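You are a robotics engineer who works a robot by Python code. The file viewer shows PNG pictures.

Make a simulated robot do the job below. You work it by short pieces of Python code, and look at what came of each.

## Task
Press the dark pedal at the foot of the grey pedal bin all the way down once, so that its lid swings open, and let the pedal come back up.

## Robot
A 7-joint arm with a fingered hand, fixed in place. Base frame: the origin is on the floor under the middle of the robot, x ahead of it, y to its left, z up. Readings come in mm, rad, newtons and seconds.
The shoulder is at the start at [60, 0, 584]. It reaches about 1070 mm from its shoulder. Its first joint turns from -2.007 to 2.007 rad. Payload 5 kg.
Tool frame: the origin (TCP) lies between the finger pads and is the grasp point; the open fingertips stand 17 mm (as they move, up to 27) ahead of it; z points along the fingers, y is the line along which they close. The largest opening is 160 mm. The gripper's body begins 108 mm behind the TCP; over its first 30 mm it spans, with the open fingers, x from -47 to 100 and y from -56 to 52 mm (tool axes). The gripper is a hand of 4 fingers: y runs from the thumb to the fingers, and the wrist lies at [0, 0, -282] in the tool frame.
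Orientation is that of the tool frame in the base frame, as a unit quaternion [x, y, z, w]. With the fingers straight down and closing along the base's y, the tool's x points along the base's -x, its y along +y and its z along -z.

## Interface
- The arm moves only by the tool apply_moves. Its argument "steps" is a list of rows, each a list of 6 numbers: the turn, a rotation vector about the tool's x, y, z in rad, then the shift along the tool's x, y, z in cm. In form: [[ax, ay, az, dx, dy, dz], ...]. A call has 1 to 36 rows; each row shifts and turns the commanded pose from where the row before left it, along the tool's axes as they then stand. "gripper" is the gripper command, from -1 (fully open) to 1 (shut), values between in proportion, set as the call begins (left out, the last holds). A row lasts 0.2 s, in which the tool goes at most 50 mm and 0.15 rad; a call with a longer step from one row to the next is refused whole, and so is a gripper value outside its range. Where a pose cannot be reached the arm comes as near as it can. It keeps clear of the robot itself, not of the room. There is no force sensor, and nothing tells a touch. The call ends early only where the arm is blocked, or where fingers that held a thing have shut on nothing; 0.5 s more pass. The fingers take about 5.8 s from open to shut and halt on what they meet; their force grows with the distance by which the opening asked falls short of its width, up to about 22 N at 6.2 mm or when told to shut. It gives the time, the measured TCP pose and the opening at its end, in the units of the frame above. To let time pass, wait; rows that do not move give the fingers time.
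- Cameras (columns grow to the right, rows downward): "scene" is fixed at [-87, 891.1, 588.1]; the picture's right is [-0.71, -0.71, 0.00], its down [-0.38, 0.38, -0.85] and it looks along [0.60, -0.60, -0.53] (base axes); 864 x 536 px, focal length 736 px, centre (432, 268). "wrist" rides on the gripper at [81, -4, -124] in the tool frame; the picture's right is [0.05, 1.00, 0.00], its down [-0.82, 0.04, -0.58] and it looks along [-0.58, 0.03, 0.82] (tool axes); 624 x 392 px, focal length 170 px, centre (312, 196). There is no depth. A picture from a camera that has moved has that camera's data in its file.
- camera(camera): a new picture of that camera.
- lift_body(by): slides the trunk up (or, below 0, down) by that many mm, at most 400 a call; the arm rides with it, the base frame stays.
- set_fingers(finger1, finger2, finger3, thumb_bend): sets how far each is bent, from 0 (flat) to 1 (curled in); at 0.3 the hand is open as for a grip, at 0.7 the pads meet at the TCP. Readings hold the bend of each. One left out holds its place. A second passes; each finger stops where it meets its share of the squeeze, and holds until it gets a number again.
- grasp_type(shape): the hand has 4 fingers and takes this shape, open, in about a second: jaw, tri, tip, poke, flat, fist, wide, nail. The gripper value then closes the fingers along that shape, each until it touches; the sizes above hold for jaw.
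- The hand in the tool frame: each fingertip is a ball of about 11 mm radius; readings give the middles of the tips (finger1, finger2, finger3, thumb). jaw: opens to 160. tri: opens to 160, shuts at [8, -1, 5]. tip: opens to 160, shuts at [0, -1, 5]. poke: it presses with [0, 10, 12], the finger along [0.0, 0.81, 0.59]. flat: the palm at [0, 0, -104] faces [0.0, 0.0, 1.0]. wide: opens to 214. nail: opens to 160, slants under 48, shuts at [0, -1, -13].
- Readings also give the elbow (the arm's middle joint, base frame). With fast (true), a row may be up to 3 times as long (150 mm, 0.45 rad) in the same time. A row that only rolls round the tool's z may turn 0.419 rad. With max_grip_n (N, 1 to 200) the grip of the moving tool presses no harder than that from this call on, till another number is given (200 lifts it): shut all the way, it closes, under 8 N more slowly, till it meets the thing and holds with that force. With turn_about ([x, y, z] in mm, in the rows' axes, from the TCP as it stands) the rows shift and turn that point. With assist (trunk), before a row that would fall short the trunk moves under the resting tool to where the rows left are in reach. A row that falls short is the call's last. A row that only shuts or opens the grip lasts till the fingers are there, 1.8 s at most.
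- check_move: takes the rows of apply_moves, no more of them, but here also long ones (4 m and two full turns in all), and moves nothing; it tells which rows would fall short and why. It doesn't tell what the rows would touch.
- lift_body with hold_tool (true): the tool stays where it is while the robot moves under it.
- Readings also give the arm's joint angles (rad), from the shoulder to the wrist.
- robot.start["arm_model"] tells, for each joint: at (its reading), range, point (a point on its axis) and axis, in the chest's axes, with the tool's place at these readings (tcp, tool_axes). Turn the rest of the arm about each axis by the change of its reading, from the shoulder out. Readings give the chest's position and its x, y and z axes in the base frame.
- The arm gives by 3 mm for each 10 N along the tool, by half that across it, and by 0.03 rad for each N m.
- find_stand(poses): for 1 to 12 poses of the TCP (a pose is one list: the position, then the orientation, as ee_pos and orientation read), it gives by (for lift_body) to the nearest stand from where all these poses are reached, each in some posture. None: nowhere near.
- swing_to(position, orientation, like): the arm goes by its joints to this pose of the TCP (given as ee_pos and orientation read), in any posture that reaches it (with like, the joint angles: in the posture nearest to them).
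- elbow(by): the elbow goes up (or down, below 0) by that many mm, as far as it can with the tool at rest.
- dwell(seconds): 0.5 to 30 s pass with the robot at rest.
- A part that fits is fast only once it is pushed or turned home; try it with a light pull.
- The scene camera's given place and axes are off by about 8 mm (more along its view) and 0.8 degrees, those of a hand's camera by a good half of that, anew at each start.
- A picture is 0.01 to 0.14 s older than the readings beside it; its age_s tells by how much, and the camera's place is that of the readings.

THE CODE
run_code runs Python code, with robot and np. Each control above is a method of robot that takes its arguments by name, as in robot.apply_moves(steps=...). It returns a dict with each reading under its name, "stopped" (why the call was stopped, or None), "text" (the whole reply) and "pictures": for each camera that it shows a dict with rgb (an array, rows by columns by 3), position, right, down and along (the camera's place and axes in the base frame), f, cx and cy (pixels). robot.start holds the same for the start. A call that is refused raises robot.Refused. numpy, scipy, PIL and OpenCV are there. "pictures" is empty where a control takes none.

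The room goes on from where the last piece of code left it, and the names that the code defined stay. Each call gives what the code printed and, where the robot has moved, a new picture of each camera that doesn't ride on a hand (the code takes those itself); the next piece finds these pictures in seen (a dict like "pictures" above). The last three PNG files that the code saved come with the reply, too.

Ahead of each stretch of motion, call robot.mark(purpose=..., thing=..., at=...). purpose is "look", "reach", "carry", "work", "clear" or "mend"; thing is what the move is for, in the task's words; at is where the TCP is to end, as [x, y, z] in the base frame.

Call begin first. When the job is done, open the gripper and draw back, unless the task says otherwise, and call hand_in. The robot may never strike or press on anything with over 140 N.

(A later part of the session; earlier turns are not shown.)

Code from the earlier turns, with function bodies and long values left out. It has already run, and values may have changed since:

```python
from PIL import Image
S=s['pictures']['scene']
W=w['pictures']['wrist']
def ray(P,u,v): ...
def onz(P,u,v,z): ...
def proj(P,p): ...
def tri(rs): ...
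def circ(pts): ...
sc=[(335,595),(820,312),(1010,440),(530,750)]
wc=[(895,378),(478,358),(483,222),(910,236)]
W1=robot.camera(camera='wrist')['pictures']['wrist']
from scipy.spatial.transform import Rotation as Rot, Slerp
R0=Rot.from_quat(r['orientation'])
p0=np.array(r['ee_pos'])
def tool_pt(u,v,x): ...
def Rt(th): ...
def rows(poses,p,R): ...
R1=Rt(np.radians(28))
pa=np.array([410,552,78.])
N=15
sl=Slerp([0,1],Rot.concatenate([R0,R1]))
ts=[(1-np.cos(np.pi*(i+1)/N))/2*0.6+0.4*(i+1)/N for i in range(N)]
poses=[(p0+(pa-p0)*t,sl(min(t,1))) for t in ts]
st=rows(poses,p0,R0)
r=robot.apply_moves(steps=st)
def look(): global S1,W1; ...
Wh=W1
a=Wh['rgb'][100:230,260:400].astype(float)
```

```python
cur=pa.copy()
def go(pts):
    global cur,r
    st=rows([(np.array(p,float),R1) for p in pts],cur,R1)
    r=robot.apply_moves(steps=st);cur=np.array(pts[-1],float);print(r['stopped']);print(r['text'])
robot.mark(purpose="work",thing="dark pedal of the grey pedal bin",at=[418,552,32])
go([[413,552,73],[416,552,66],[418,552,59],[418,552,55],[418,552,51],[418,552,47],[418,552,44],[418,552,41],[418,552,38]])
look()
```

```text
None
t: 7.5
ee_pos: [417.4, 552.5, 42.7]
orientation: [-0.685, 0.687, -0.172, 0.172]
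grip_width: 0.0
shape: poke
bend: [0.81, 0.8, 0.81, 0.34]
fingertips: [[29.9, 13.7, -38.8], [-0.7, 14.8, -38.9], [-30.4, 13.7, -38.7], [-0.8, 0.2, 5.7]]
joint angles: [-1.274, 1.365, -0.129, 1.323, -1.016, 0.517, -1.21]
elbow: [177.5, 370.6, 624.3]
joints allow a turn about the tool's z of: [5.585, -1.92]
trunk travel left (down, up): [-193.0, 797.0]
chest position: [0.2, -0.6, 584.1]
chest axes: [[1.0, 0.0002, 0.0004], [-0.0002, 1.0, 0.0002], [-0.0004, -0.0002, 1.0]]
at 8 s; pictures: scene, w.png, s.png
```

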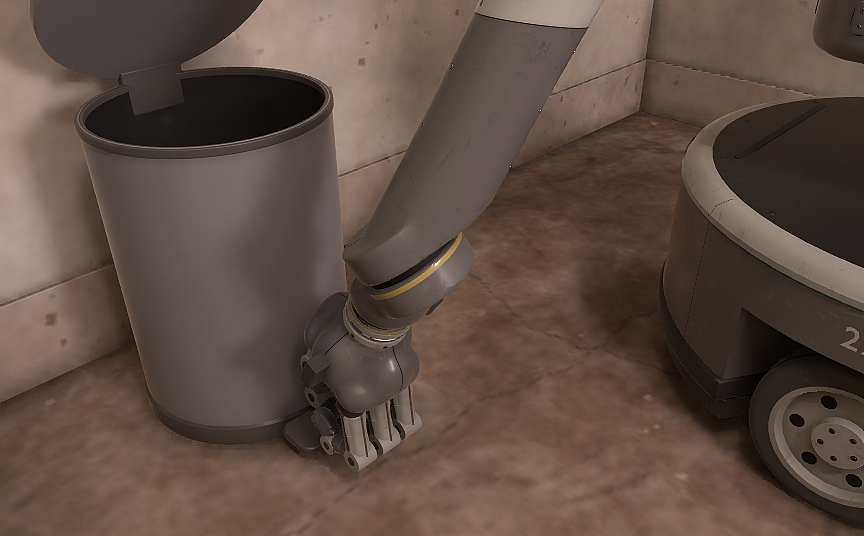

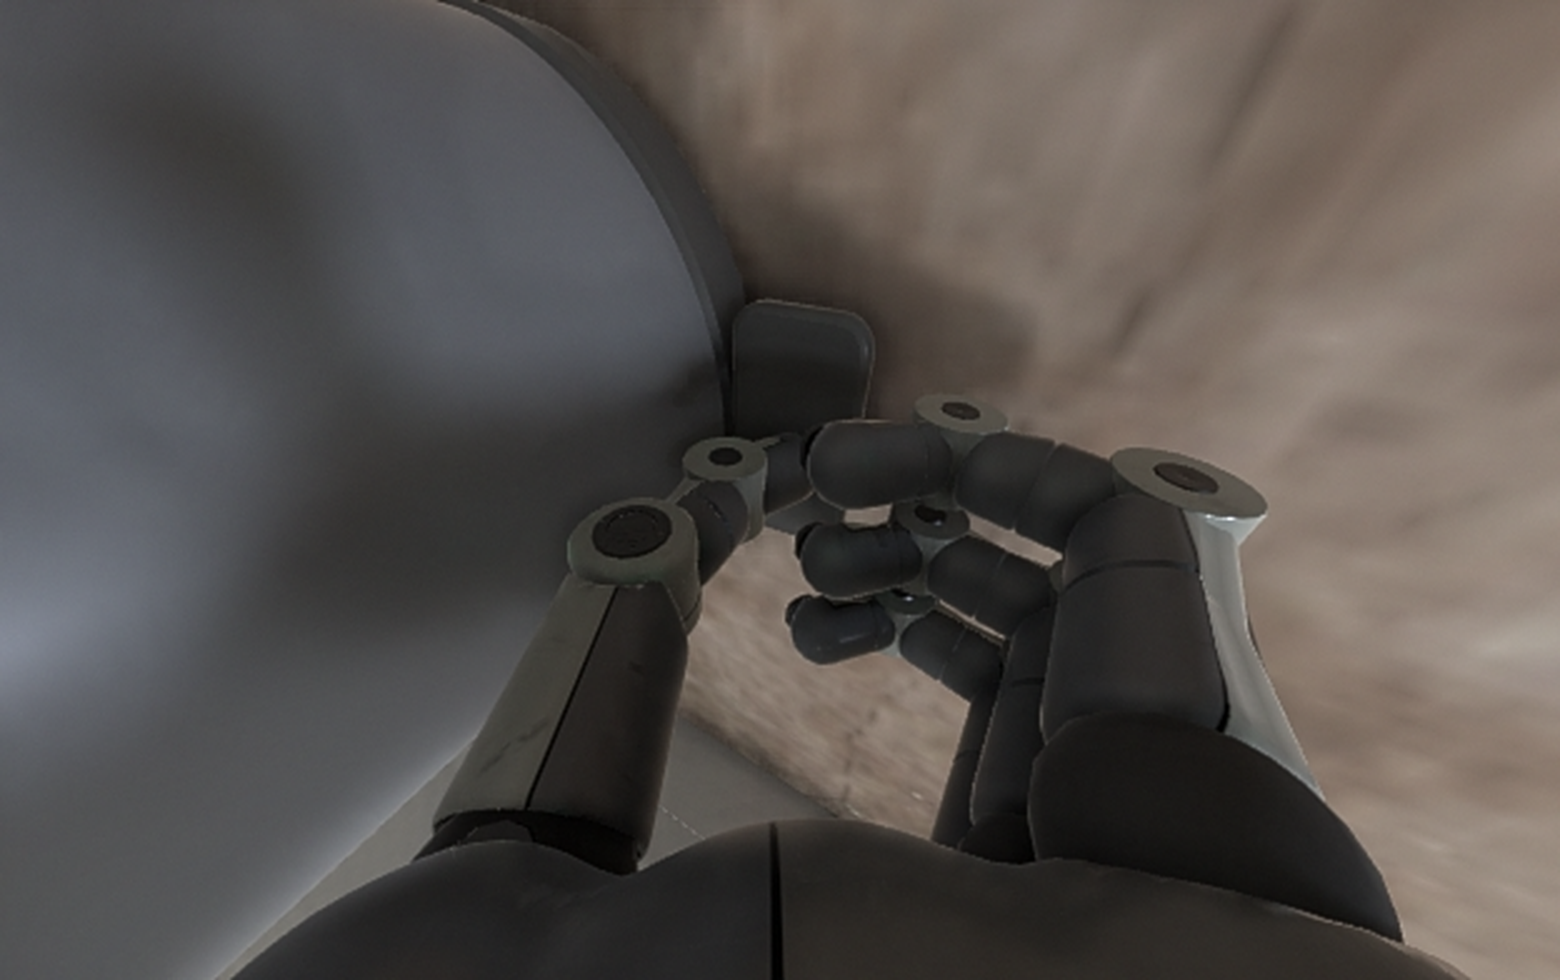

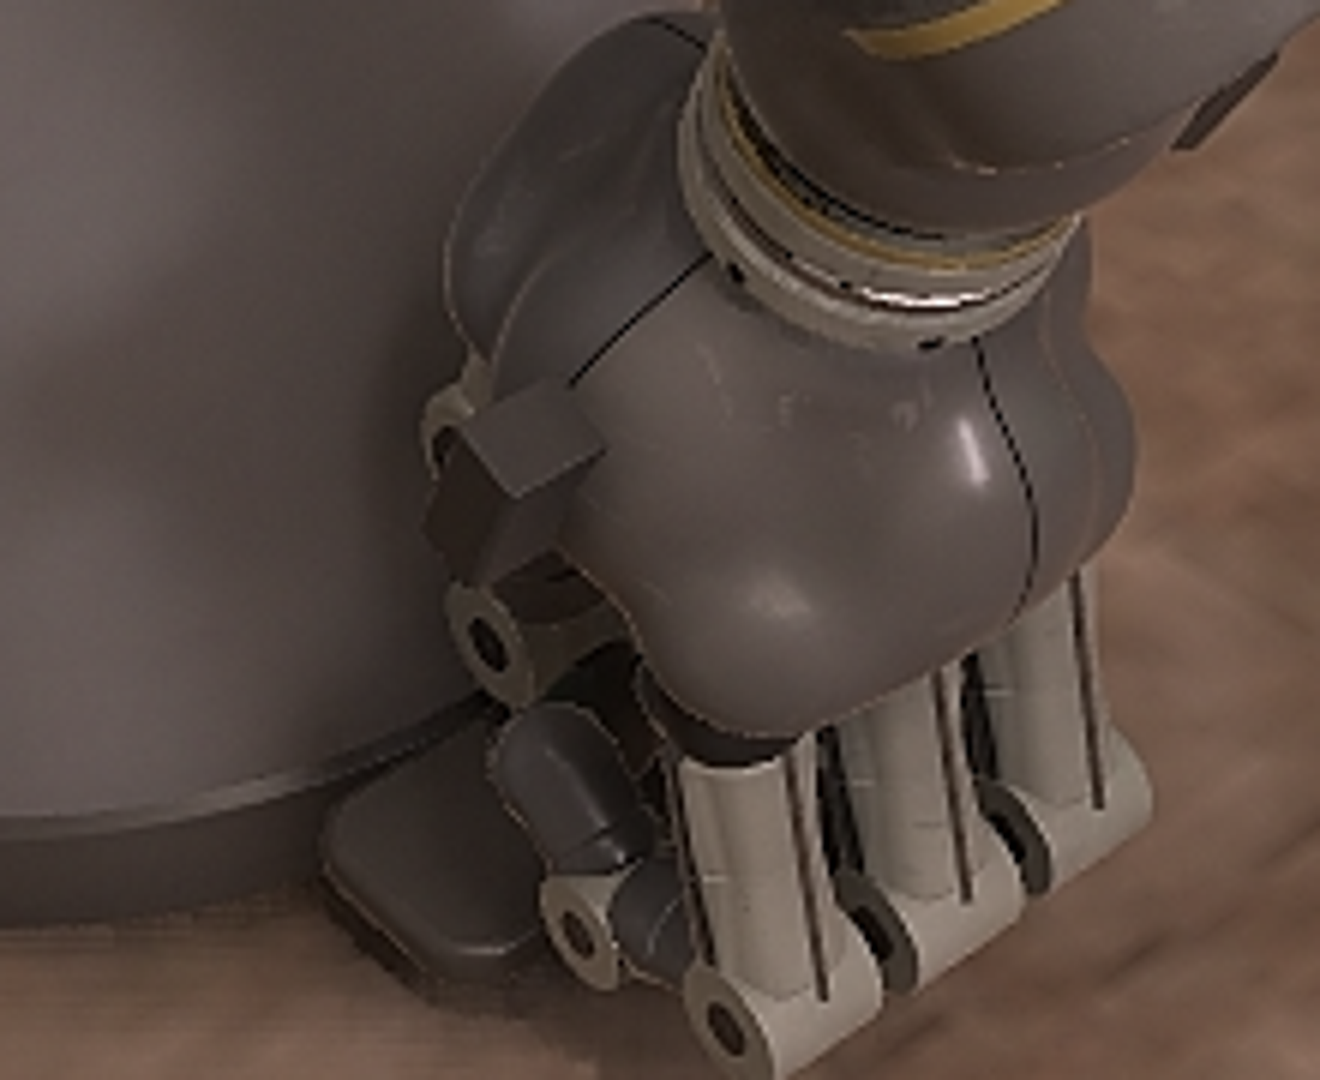

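```python
Sa=S1;Wa=W1
go([[418,552,35],[418,552,32]])
look()
Image.fromarray(np.hstack([Sa['rgb'][390:470,260:360],S1['rgb'][390:470,260:360]])).resize((1600,640),Image.BICUBIC).save('s.png')
Image.fromarray(np.hstack([Sa['rgb'][0:170,0:350],S1['rgb'][0:170,0:350]])).resize((1400,340),Image.BICUBIC).save('s2.png')
```

```text
None
t: 8.6
ee_pos: [417.1, 551.9, 35.9]
orientation: [-0.686, 0.686, -0.172, 0.171]
grip_width: 0.0
shape: poke
bend: [0.81, 0.8, 0.81, 0.35]
fingertips: [[29.9, 13.7, -38.8], [-0.7, 14.8, -38.9], [-30.4, 13.7, -38.7], [-0.5, -0.2, 4.1]]
joint angles: [-1.272, 1.384, -0.127, 1.306, -1.014, 0.517, -1.21]
elbow: [179.2, 371.1, 617.0]
joints allow a turn about the tool's z of: [5.585, -1.92]
trunk travel left (down, up): [-193.0, 797.0]
chest position: [0.3, -0.5, 584.1]
chest axes: [[1.0, 0.0, 0.0002], [0.0, 1.0, 0.0001], [-0.0002, -0.0001, 1.0]]
at 9 s; pictures: scene, w.png, s.png, s2.png
```

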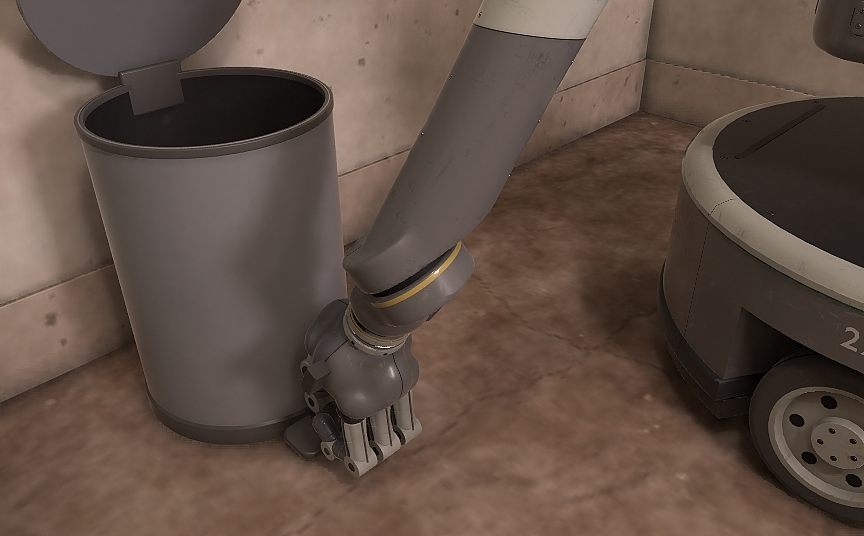

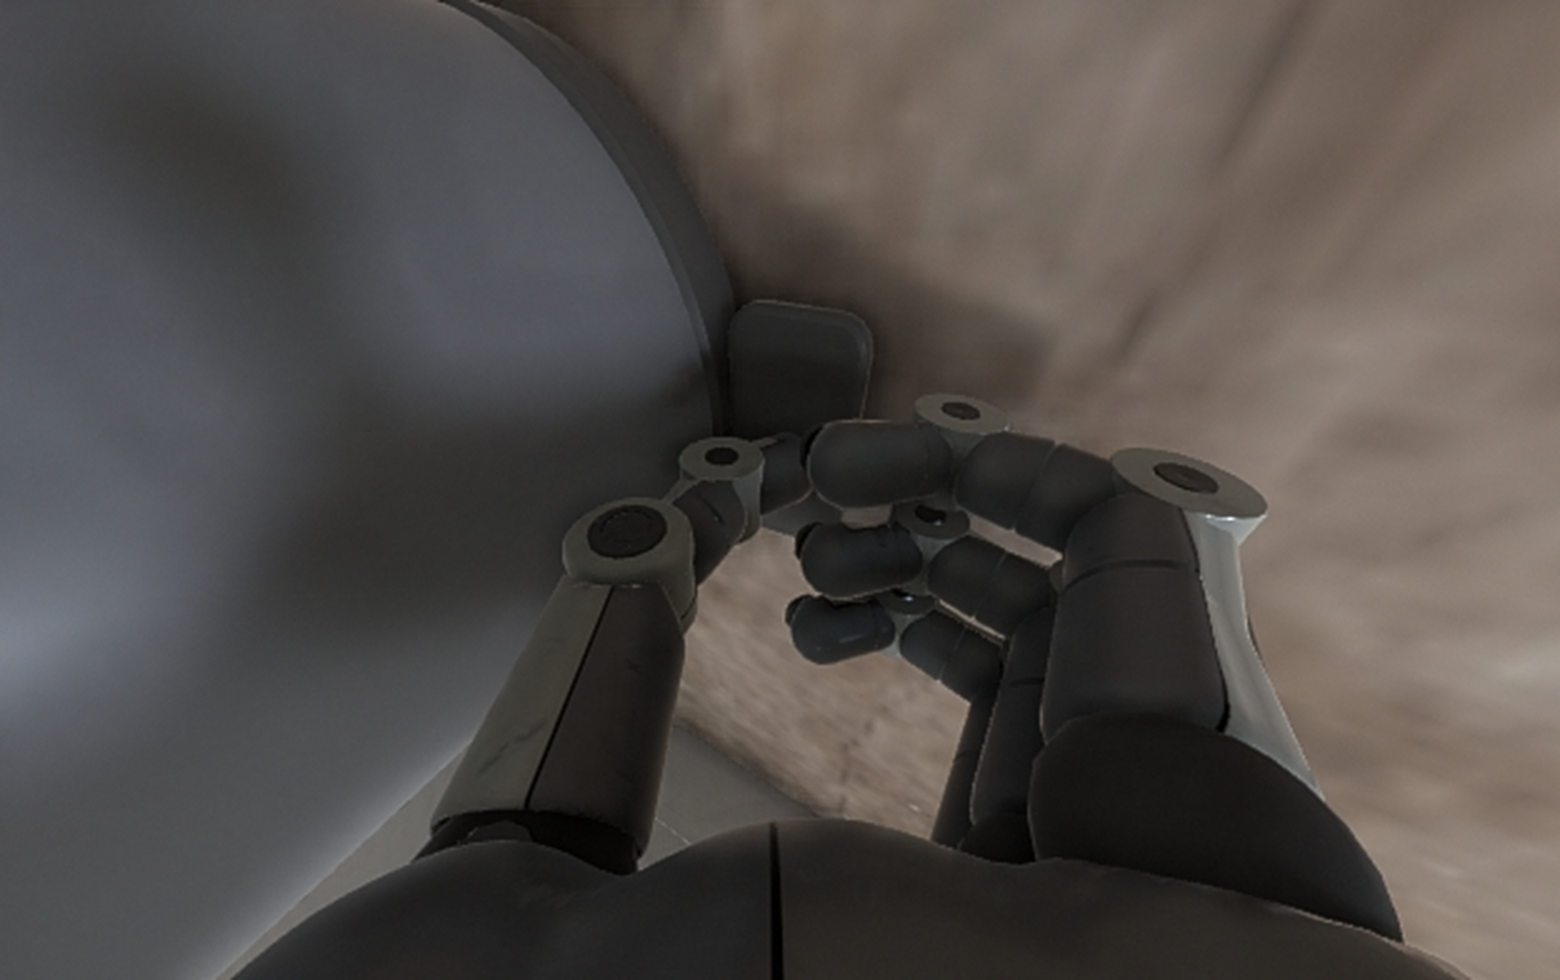

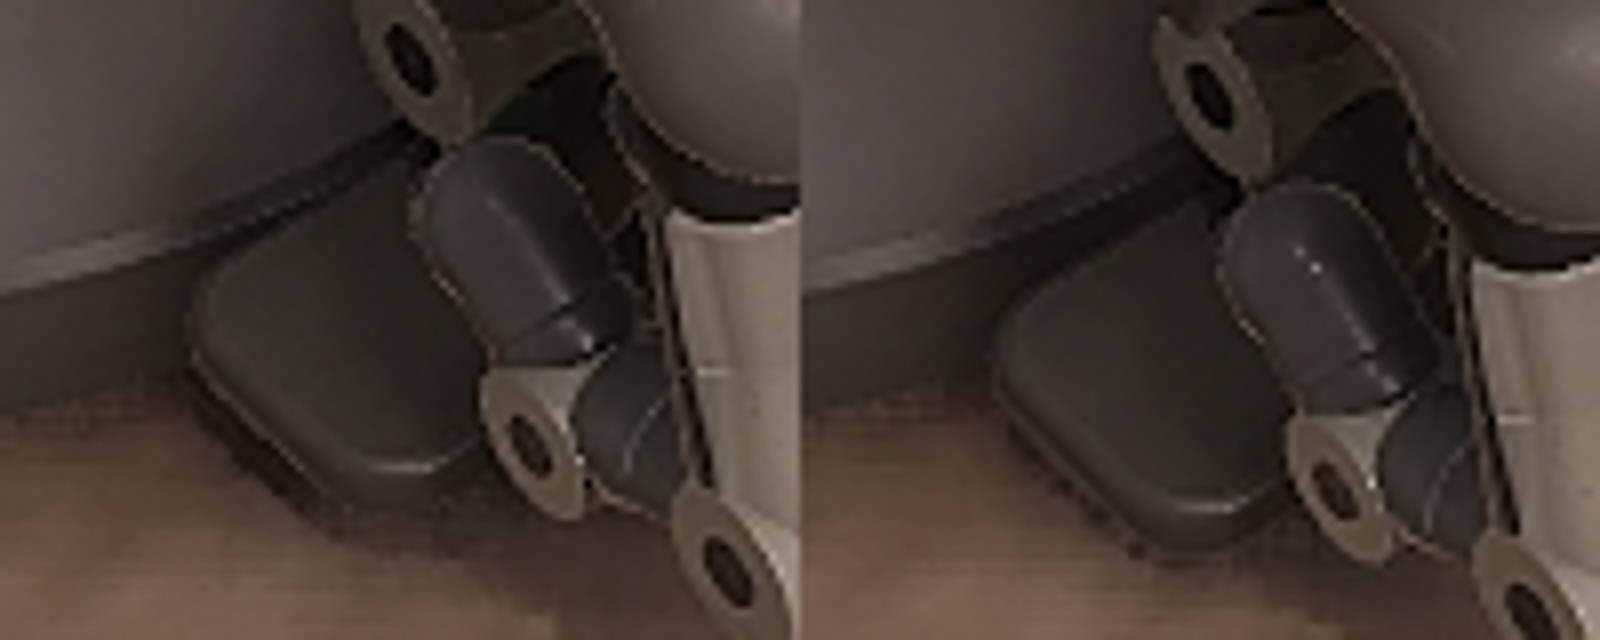

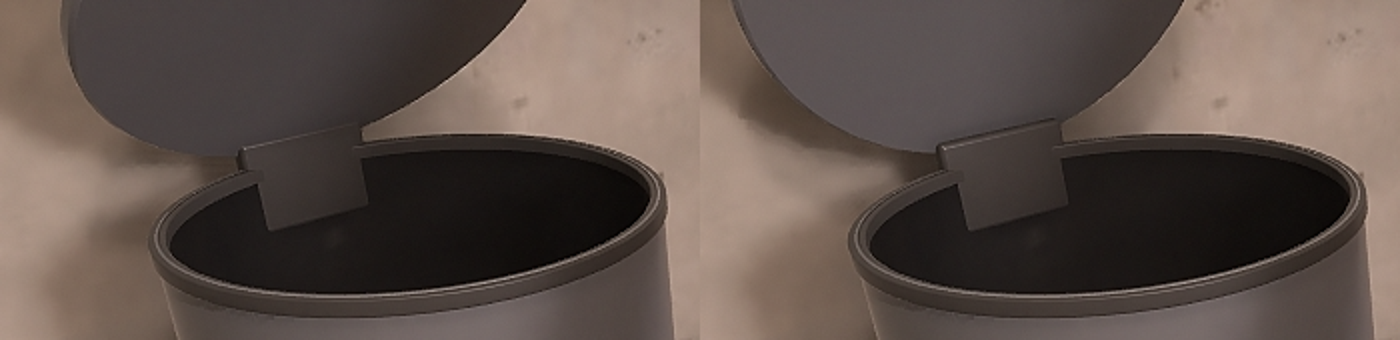

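```python
Sa=S1;Wa=W1
robot.mark(purpose="work",thing="dark pedal of the grey pedal bin",at=[418,552,26])
go([[418,552,29],[418,552,26]])
look()
Image.fromarray(np.hstack([Sa['rgb'][390:470,260:360],S1['rgb'][390:470,260:360]])).resize((1600,640),Image.BICUBIC).save('s.png')
Image.fromarray(np.hstack([Sa['rgb'][0:170,0:350],S1['rgb'][0:170,0:350]])).resize((1400,340),Image.BICUBIC).save('s2.png')
```

```text
None
t: 9.6
ee_pos: [418.6, 552.0, 34.1]
orientation: [-0.685, 0.686, -0.173, 0.173]
grip_width: 0.0
shape: poke
bend: [0.81, 0.8, 0.81, 0.35]
fingertips: [[29.9, 13.7, -38.8], [-0.7, 14.8, -38.9], [-30.4, 13.7, -38.7], [-0.5, -0.2, 4.1]]
joint angles: [-1.272, 1.391, -0.129, 1.299, -1.016, 0.518, -1.206]
elbow: [178.5, 370.0, 615.7]
joints allow a turn about the tool's z of: [5.585, -1.92]
trunk travel left (down, up): [-193.0, 797.0]
chest position: [0.1, -0.8, 584.4]
chest axes: [[1.0, -0.0001, 0.0007], [0.0001, 1.0, 0.0007], [-0.0007, -0.0007, 1.0]]
at 10 s; pictures: scene, w.png, s.png, s2.png
```

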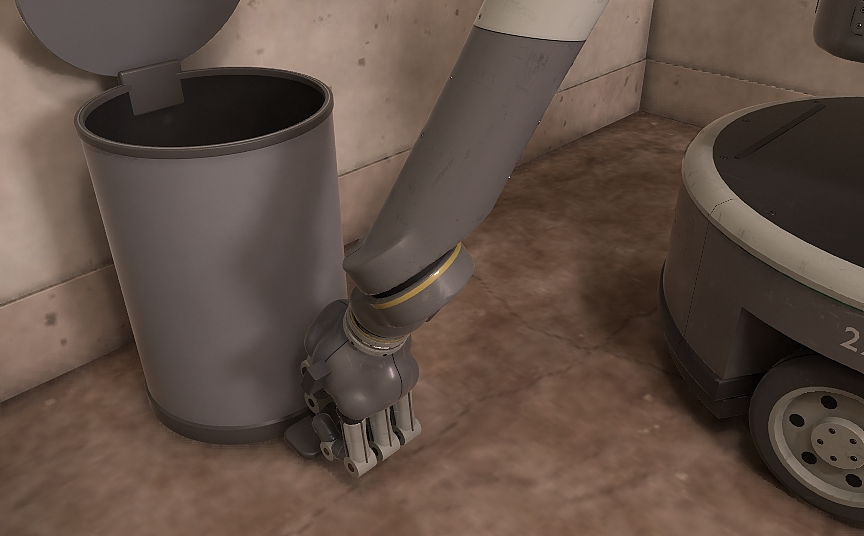

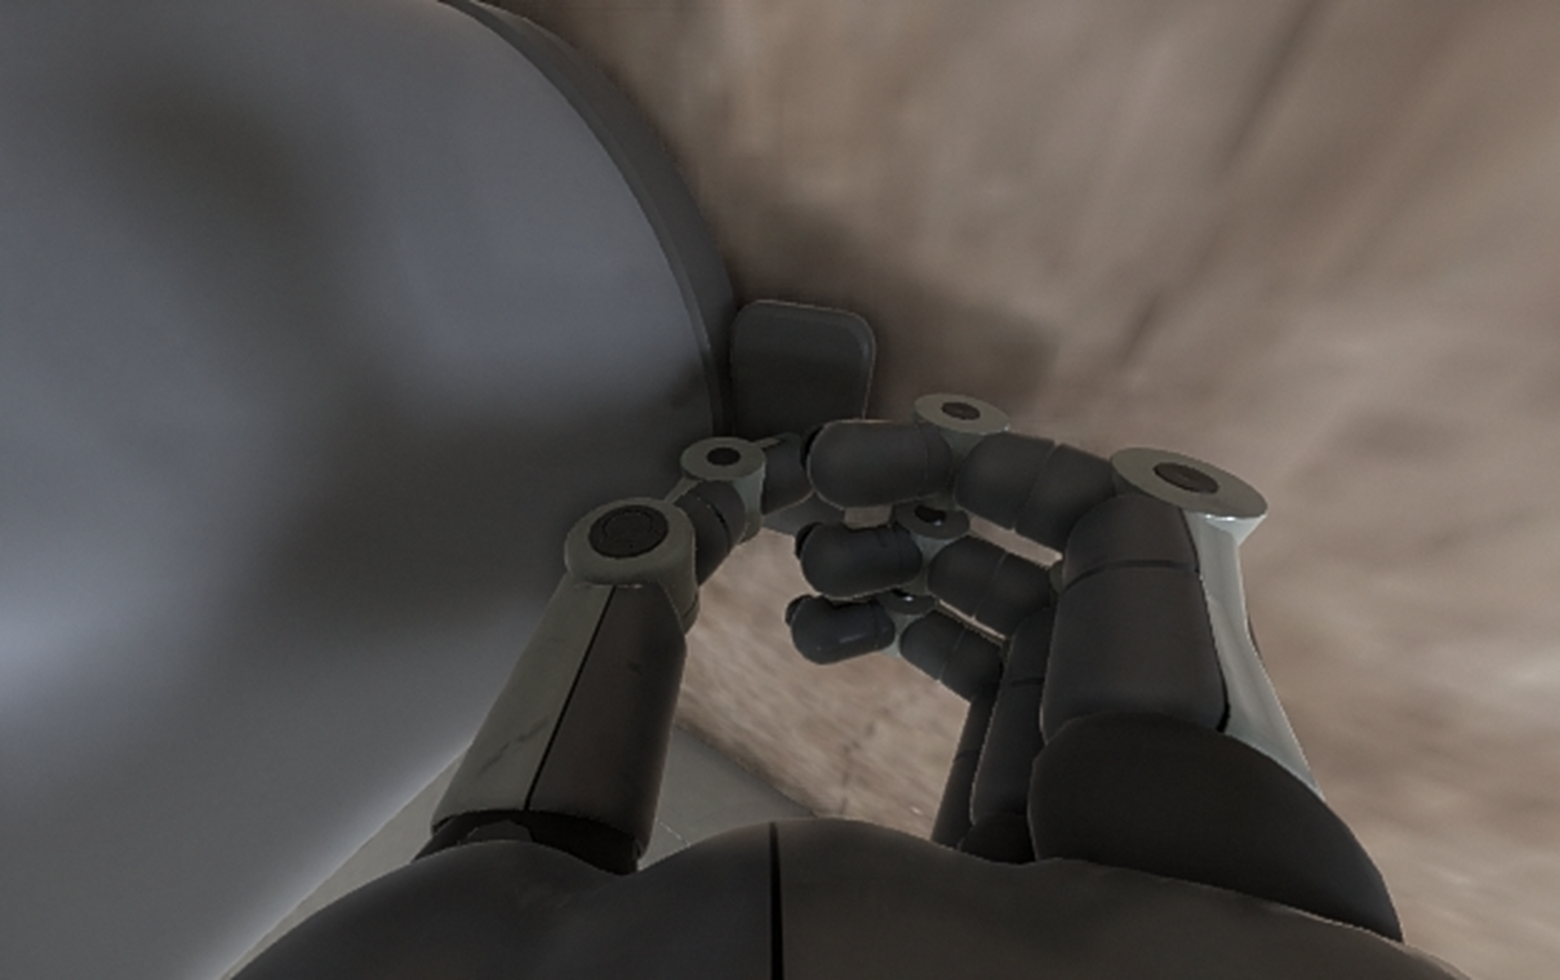

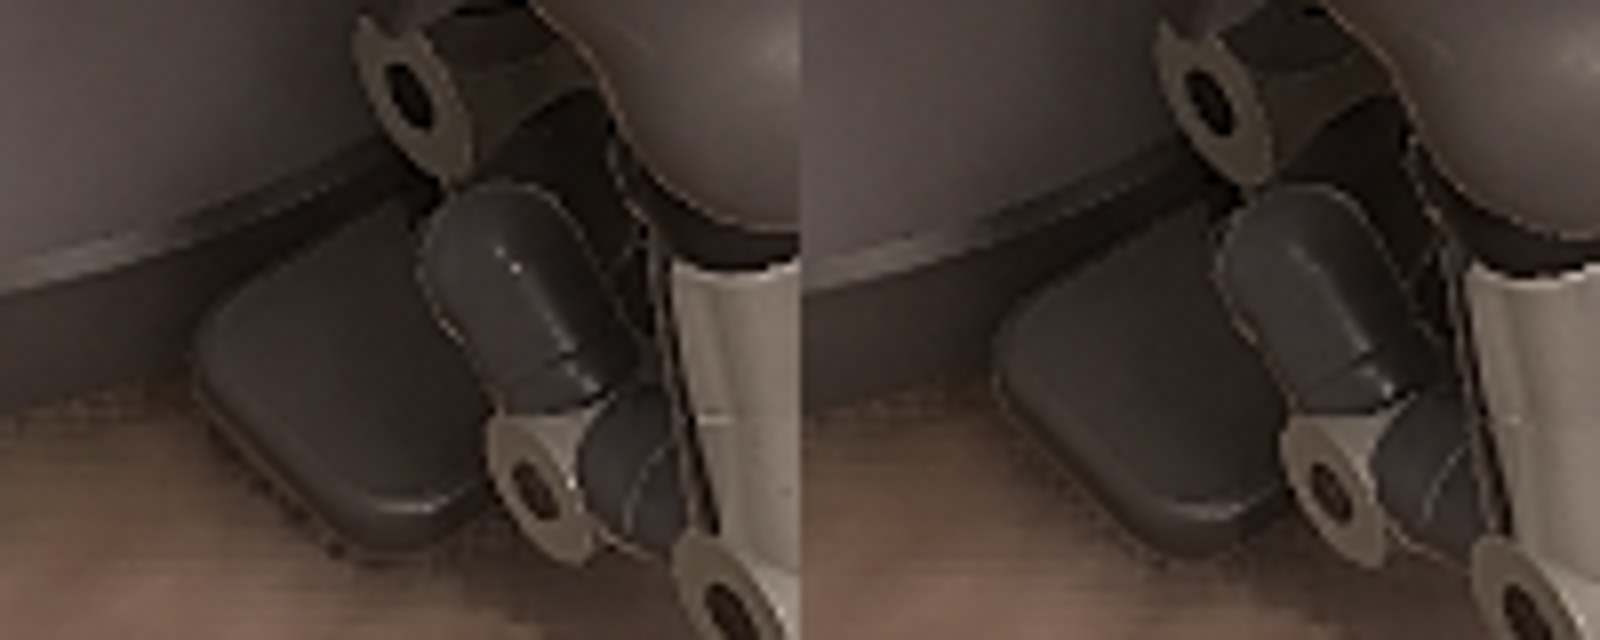

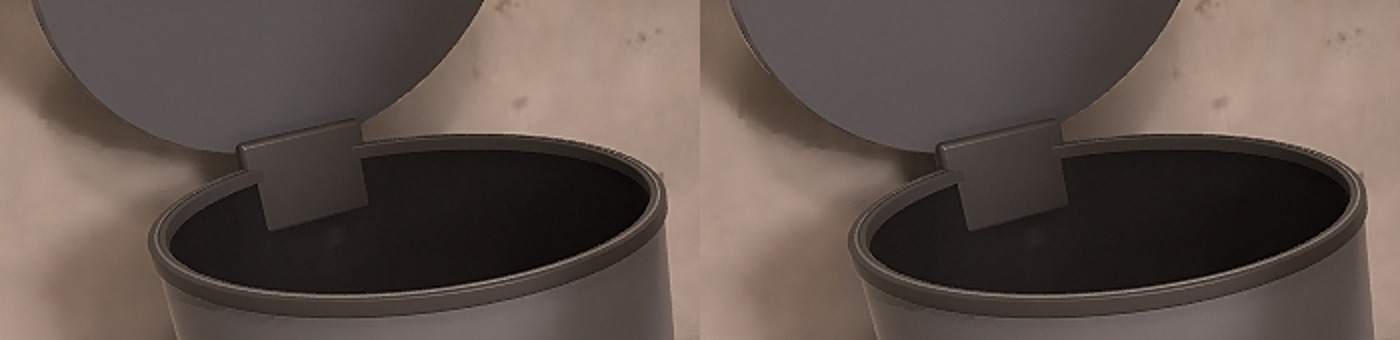

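```python
robot.mark(purpose="clear",thing="dark pedal of the grey pedal bin",at=[270,540,200])
go([[418,552,z] for z in (31,36,40,44,48,52,56,60)]+[[417,552,66],[412,552,76],[400,551,91],[380,549,110],[354,547,132],[326,545,155],[300,543,176],[280,541,192],[270,540,200]])
r=robot.grasp_type(shape='jaw');print(r['text'])
S1=robot.camera(camera='scene')['pictures']['scene']
Image.fromarray(np.hstack([S['rgb'][20:470,40:410],S1['rgb'][20:470,40:410]])).resize((1480,900),Image.BICUBIC).save('s.png')
```

```text
None
t: 13.3
ee_pos: [268.6, 541.4, 201.0]
orientation: [-0.686, 0.686, -0.171, 0.172]
grip_width: 0.0
shape: poke
bend: [0.81, 0.8, 0.81, 0.35]
fingertips: [[29.9, 13.7, -38.8], [-0.7, 14.8, -38.9], [-30.4, 13.7, -38.7], [-0.5, -0.2, 4.1]]
joint angles: [-1.52, 0.935, -0.115, 1.745, -0.981, 0.644, -1.129]
elbow: [81.9, 332.6, 783.3]
joints allow a turn about the tool's z of: [2.269, -1.92]
trunk travel left (down, up): [-193.0, 797.0]
chest position: [-1.4, 0.2, 584.7]
chest axes: [[1.0, -0.0001, 0.0], [0.0001, 1.0, -0.0003], [0.0, 0.0003, 1.0]]
t: 14.2
ee_pos: [268.9, 541.6, 200.6]
orientation: [-0.686, 0.686, -0.172, 0.171]
grip_width: 158.4
shape: jaw
bend: [0.31, 0.31, 0.31, 0.31]
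fingertips: [[29.8, 88.0, 6.5], [-0.8, 88.4, 6.4], [-30.4, 87.6, 7.3], [-0.7, -83.9, 8.1]]
joint angles: [-1.518, 0.937, -0.113, 1.744, -0.981, 0.646, -1.133]
elbow: [82.3, 332.3, 785.0]
trunk travel left (down, up): [-193.0, 797.0]
chest position: [-1.4, 0.2, 584.7]
chest axes: [[1.0, 0.0, 0.0], [0.0, 1.0, -0.0003], [0.0, 0.0003, 1.0]]
at 14 s; pictures: scene, s.png
```

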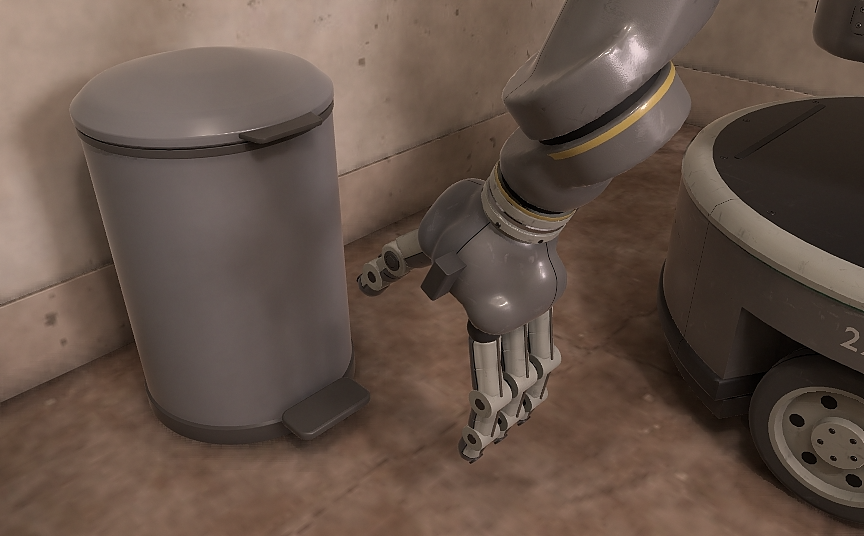

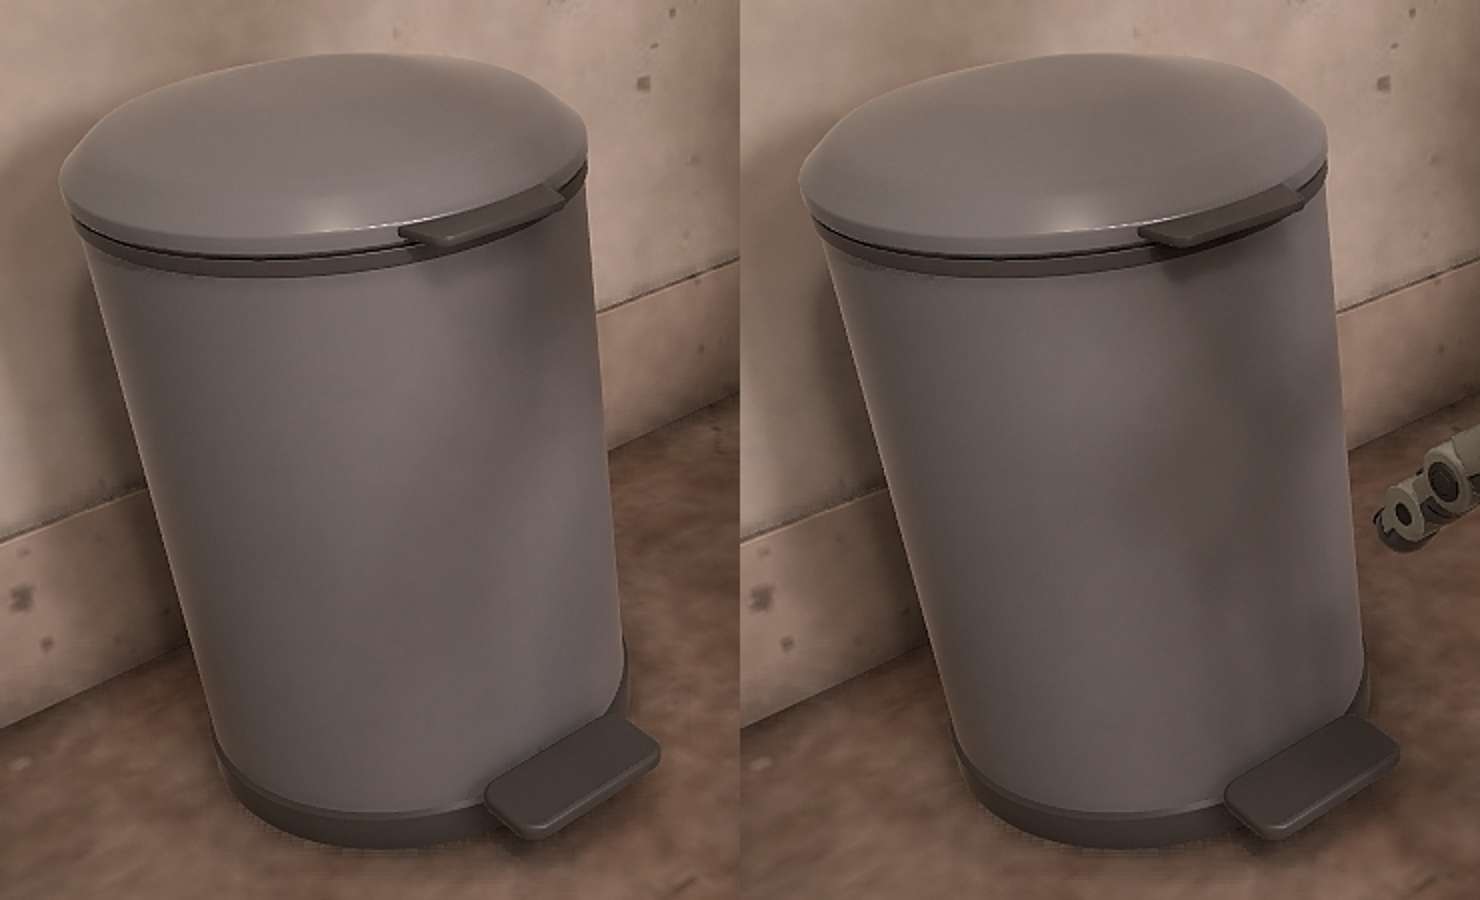

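Request:
hand_in()

```text
Handed in.
```

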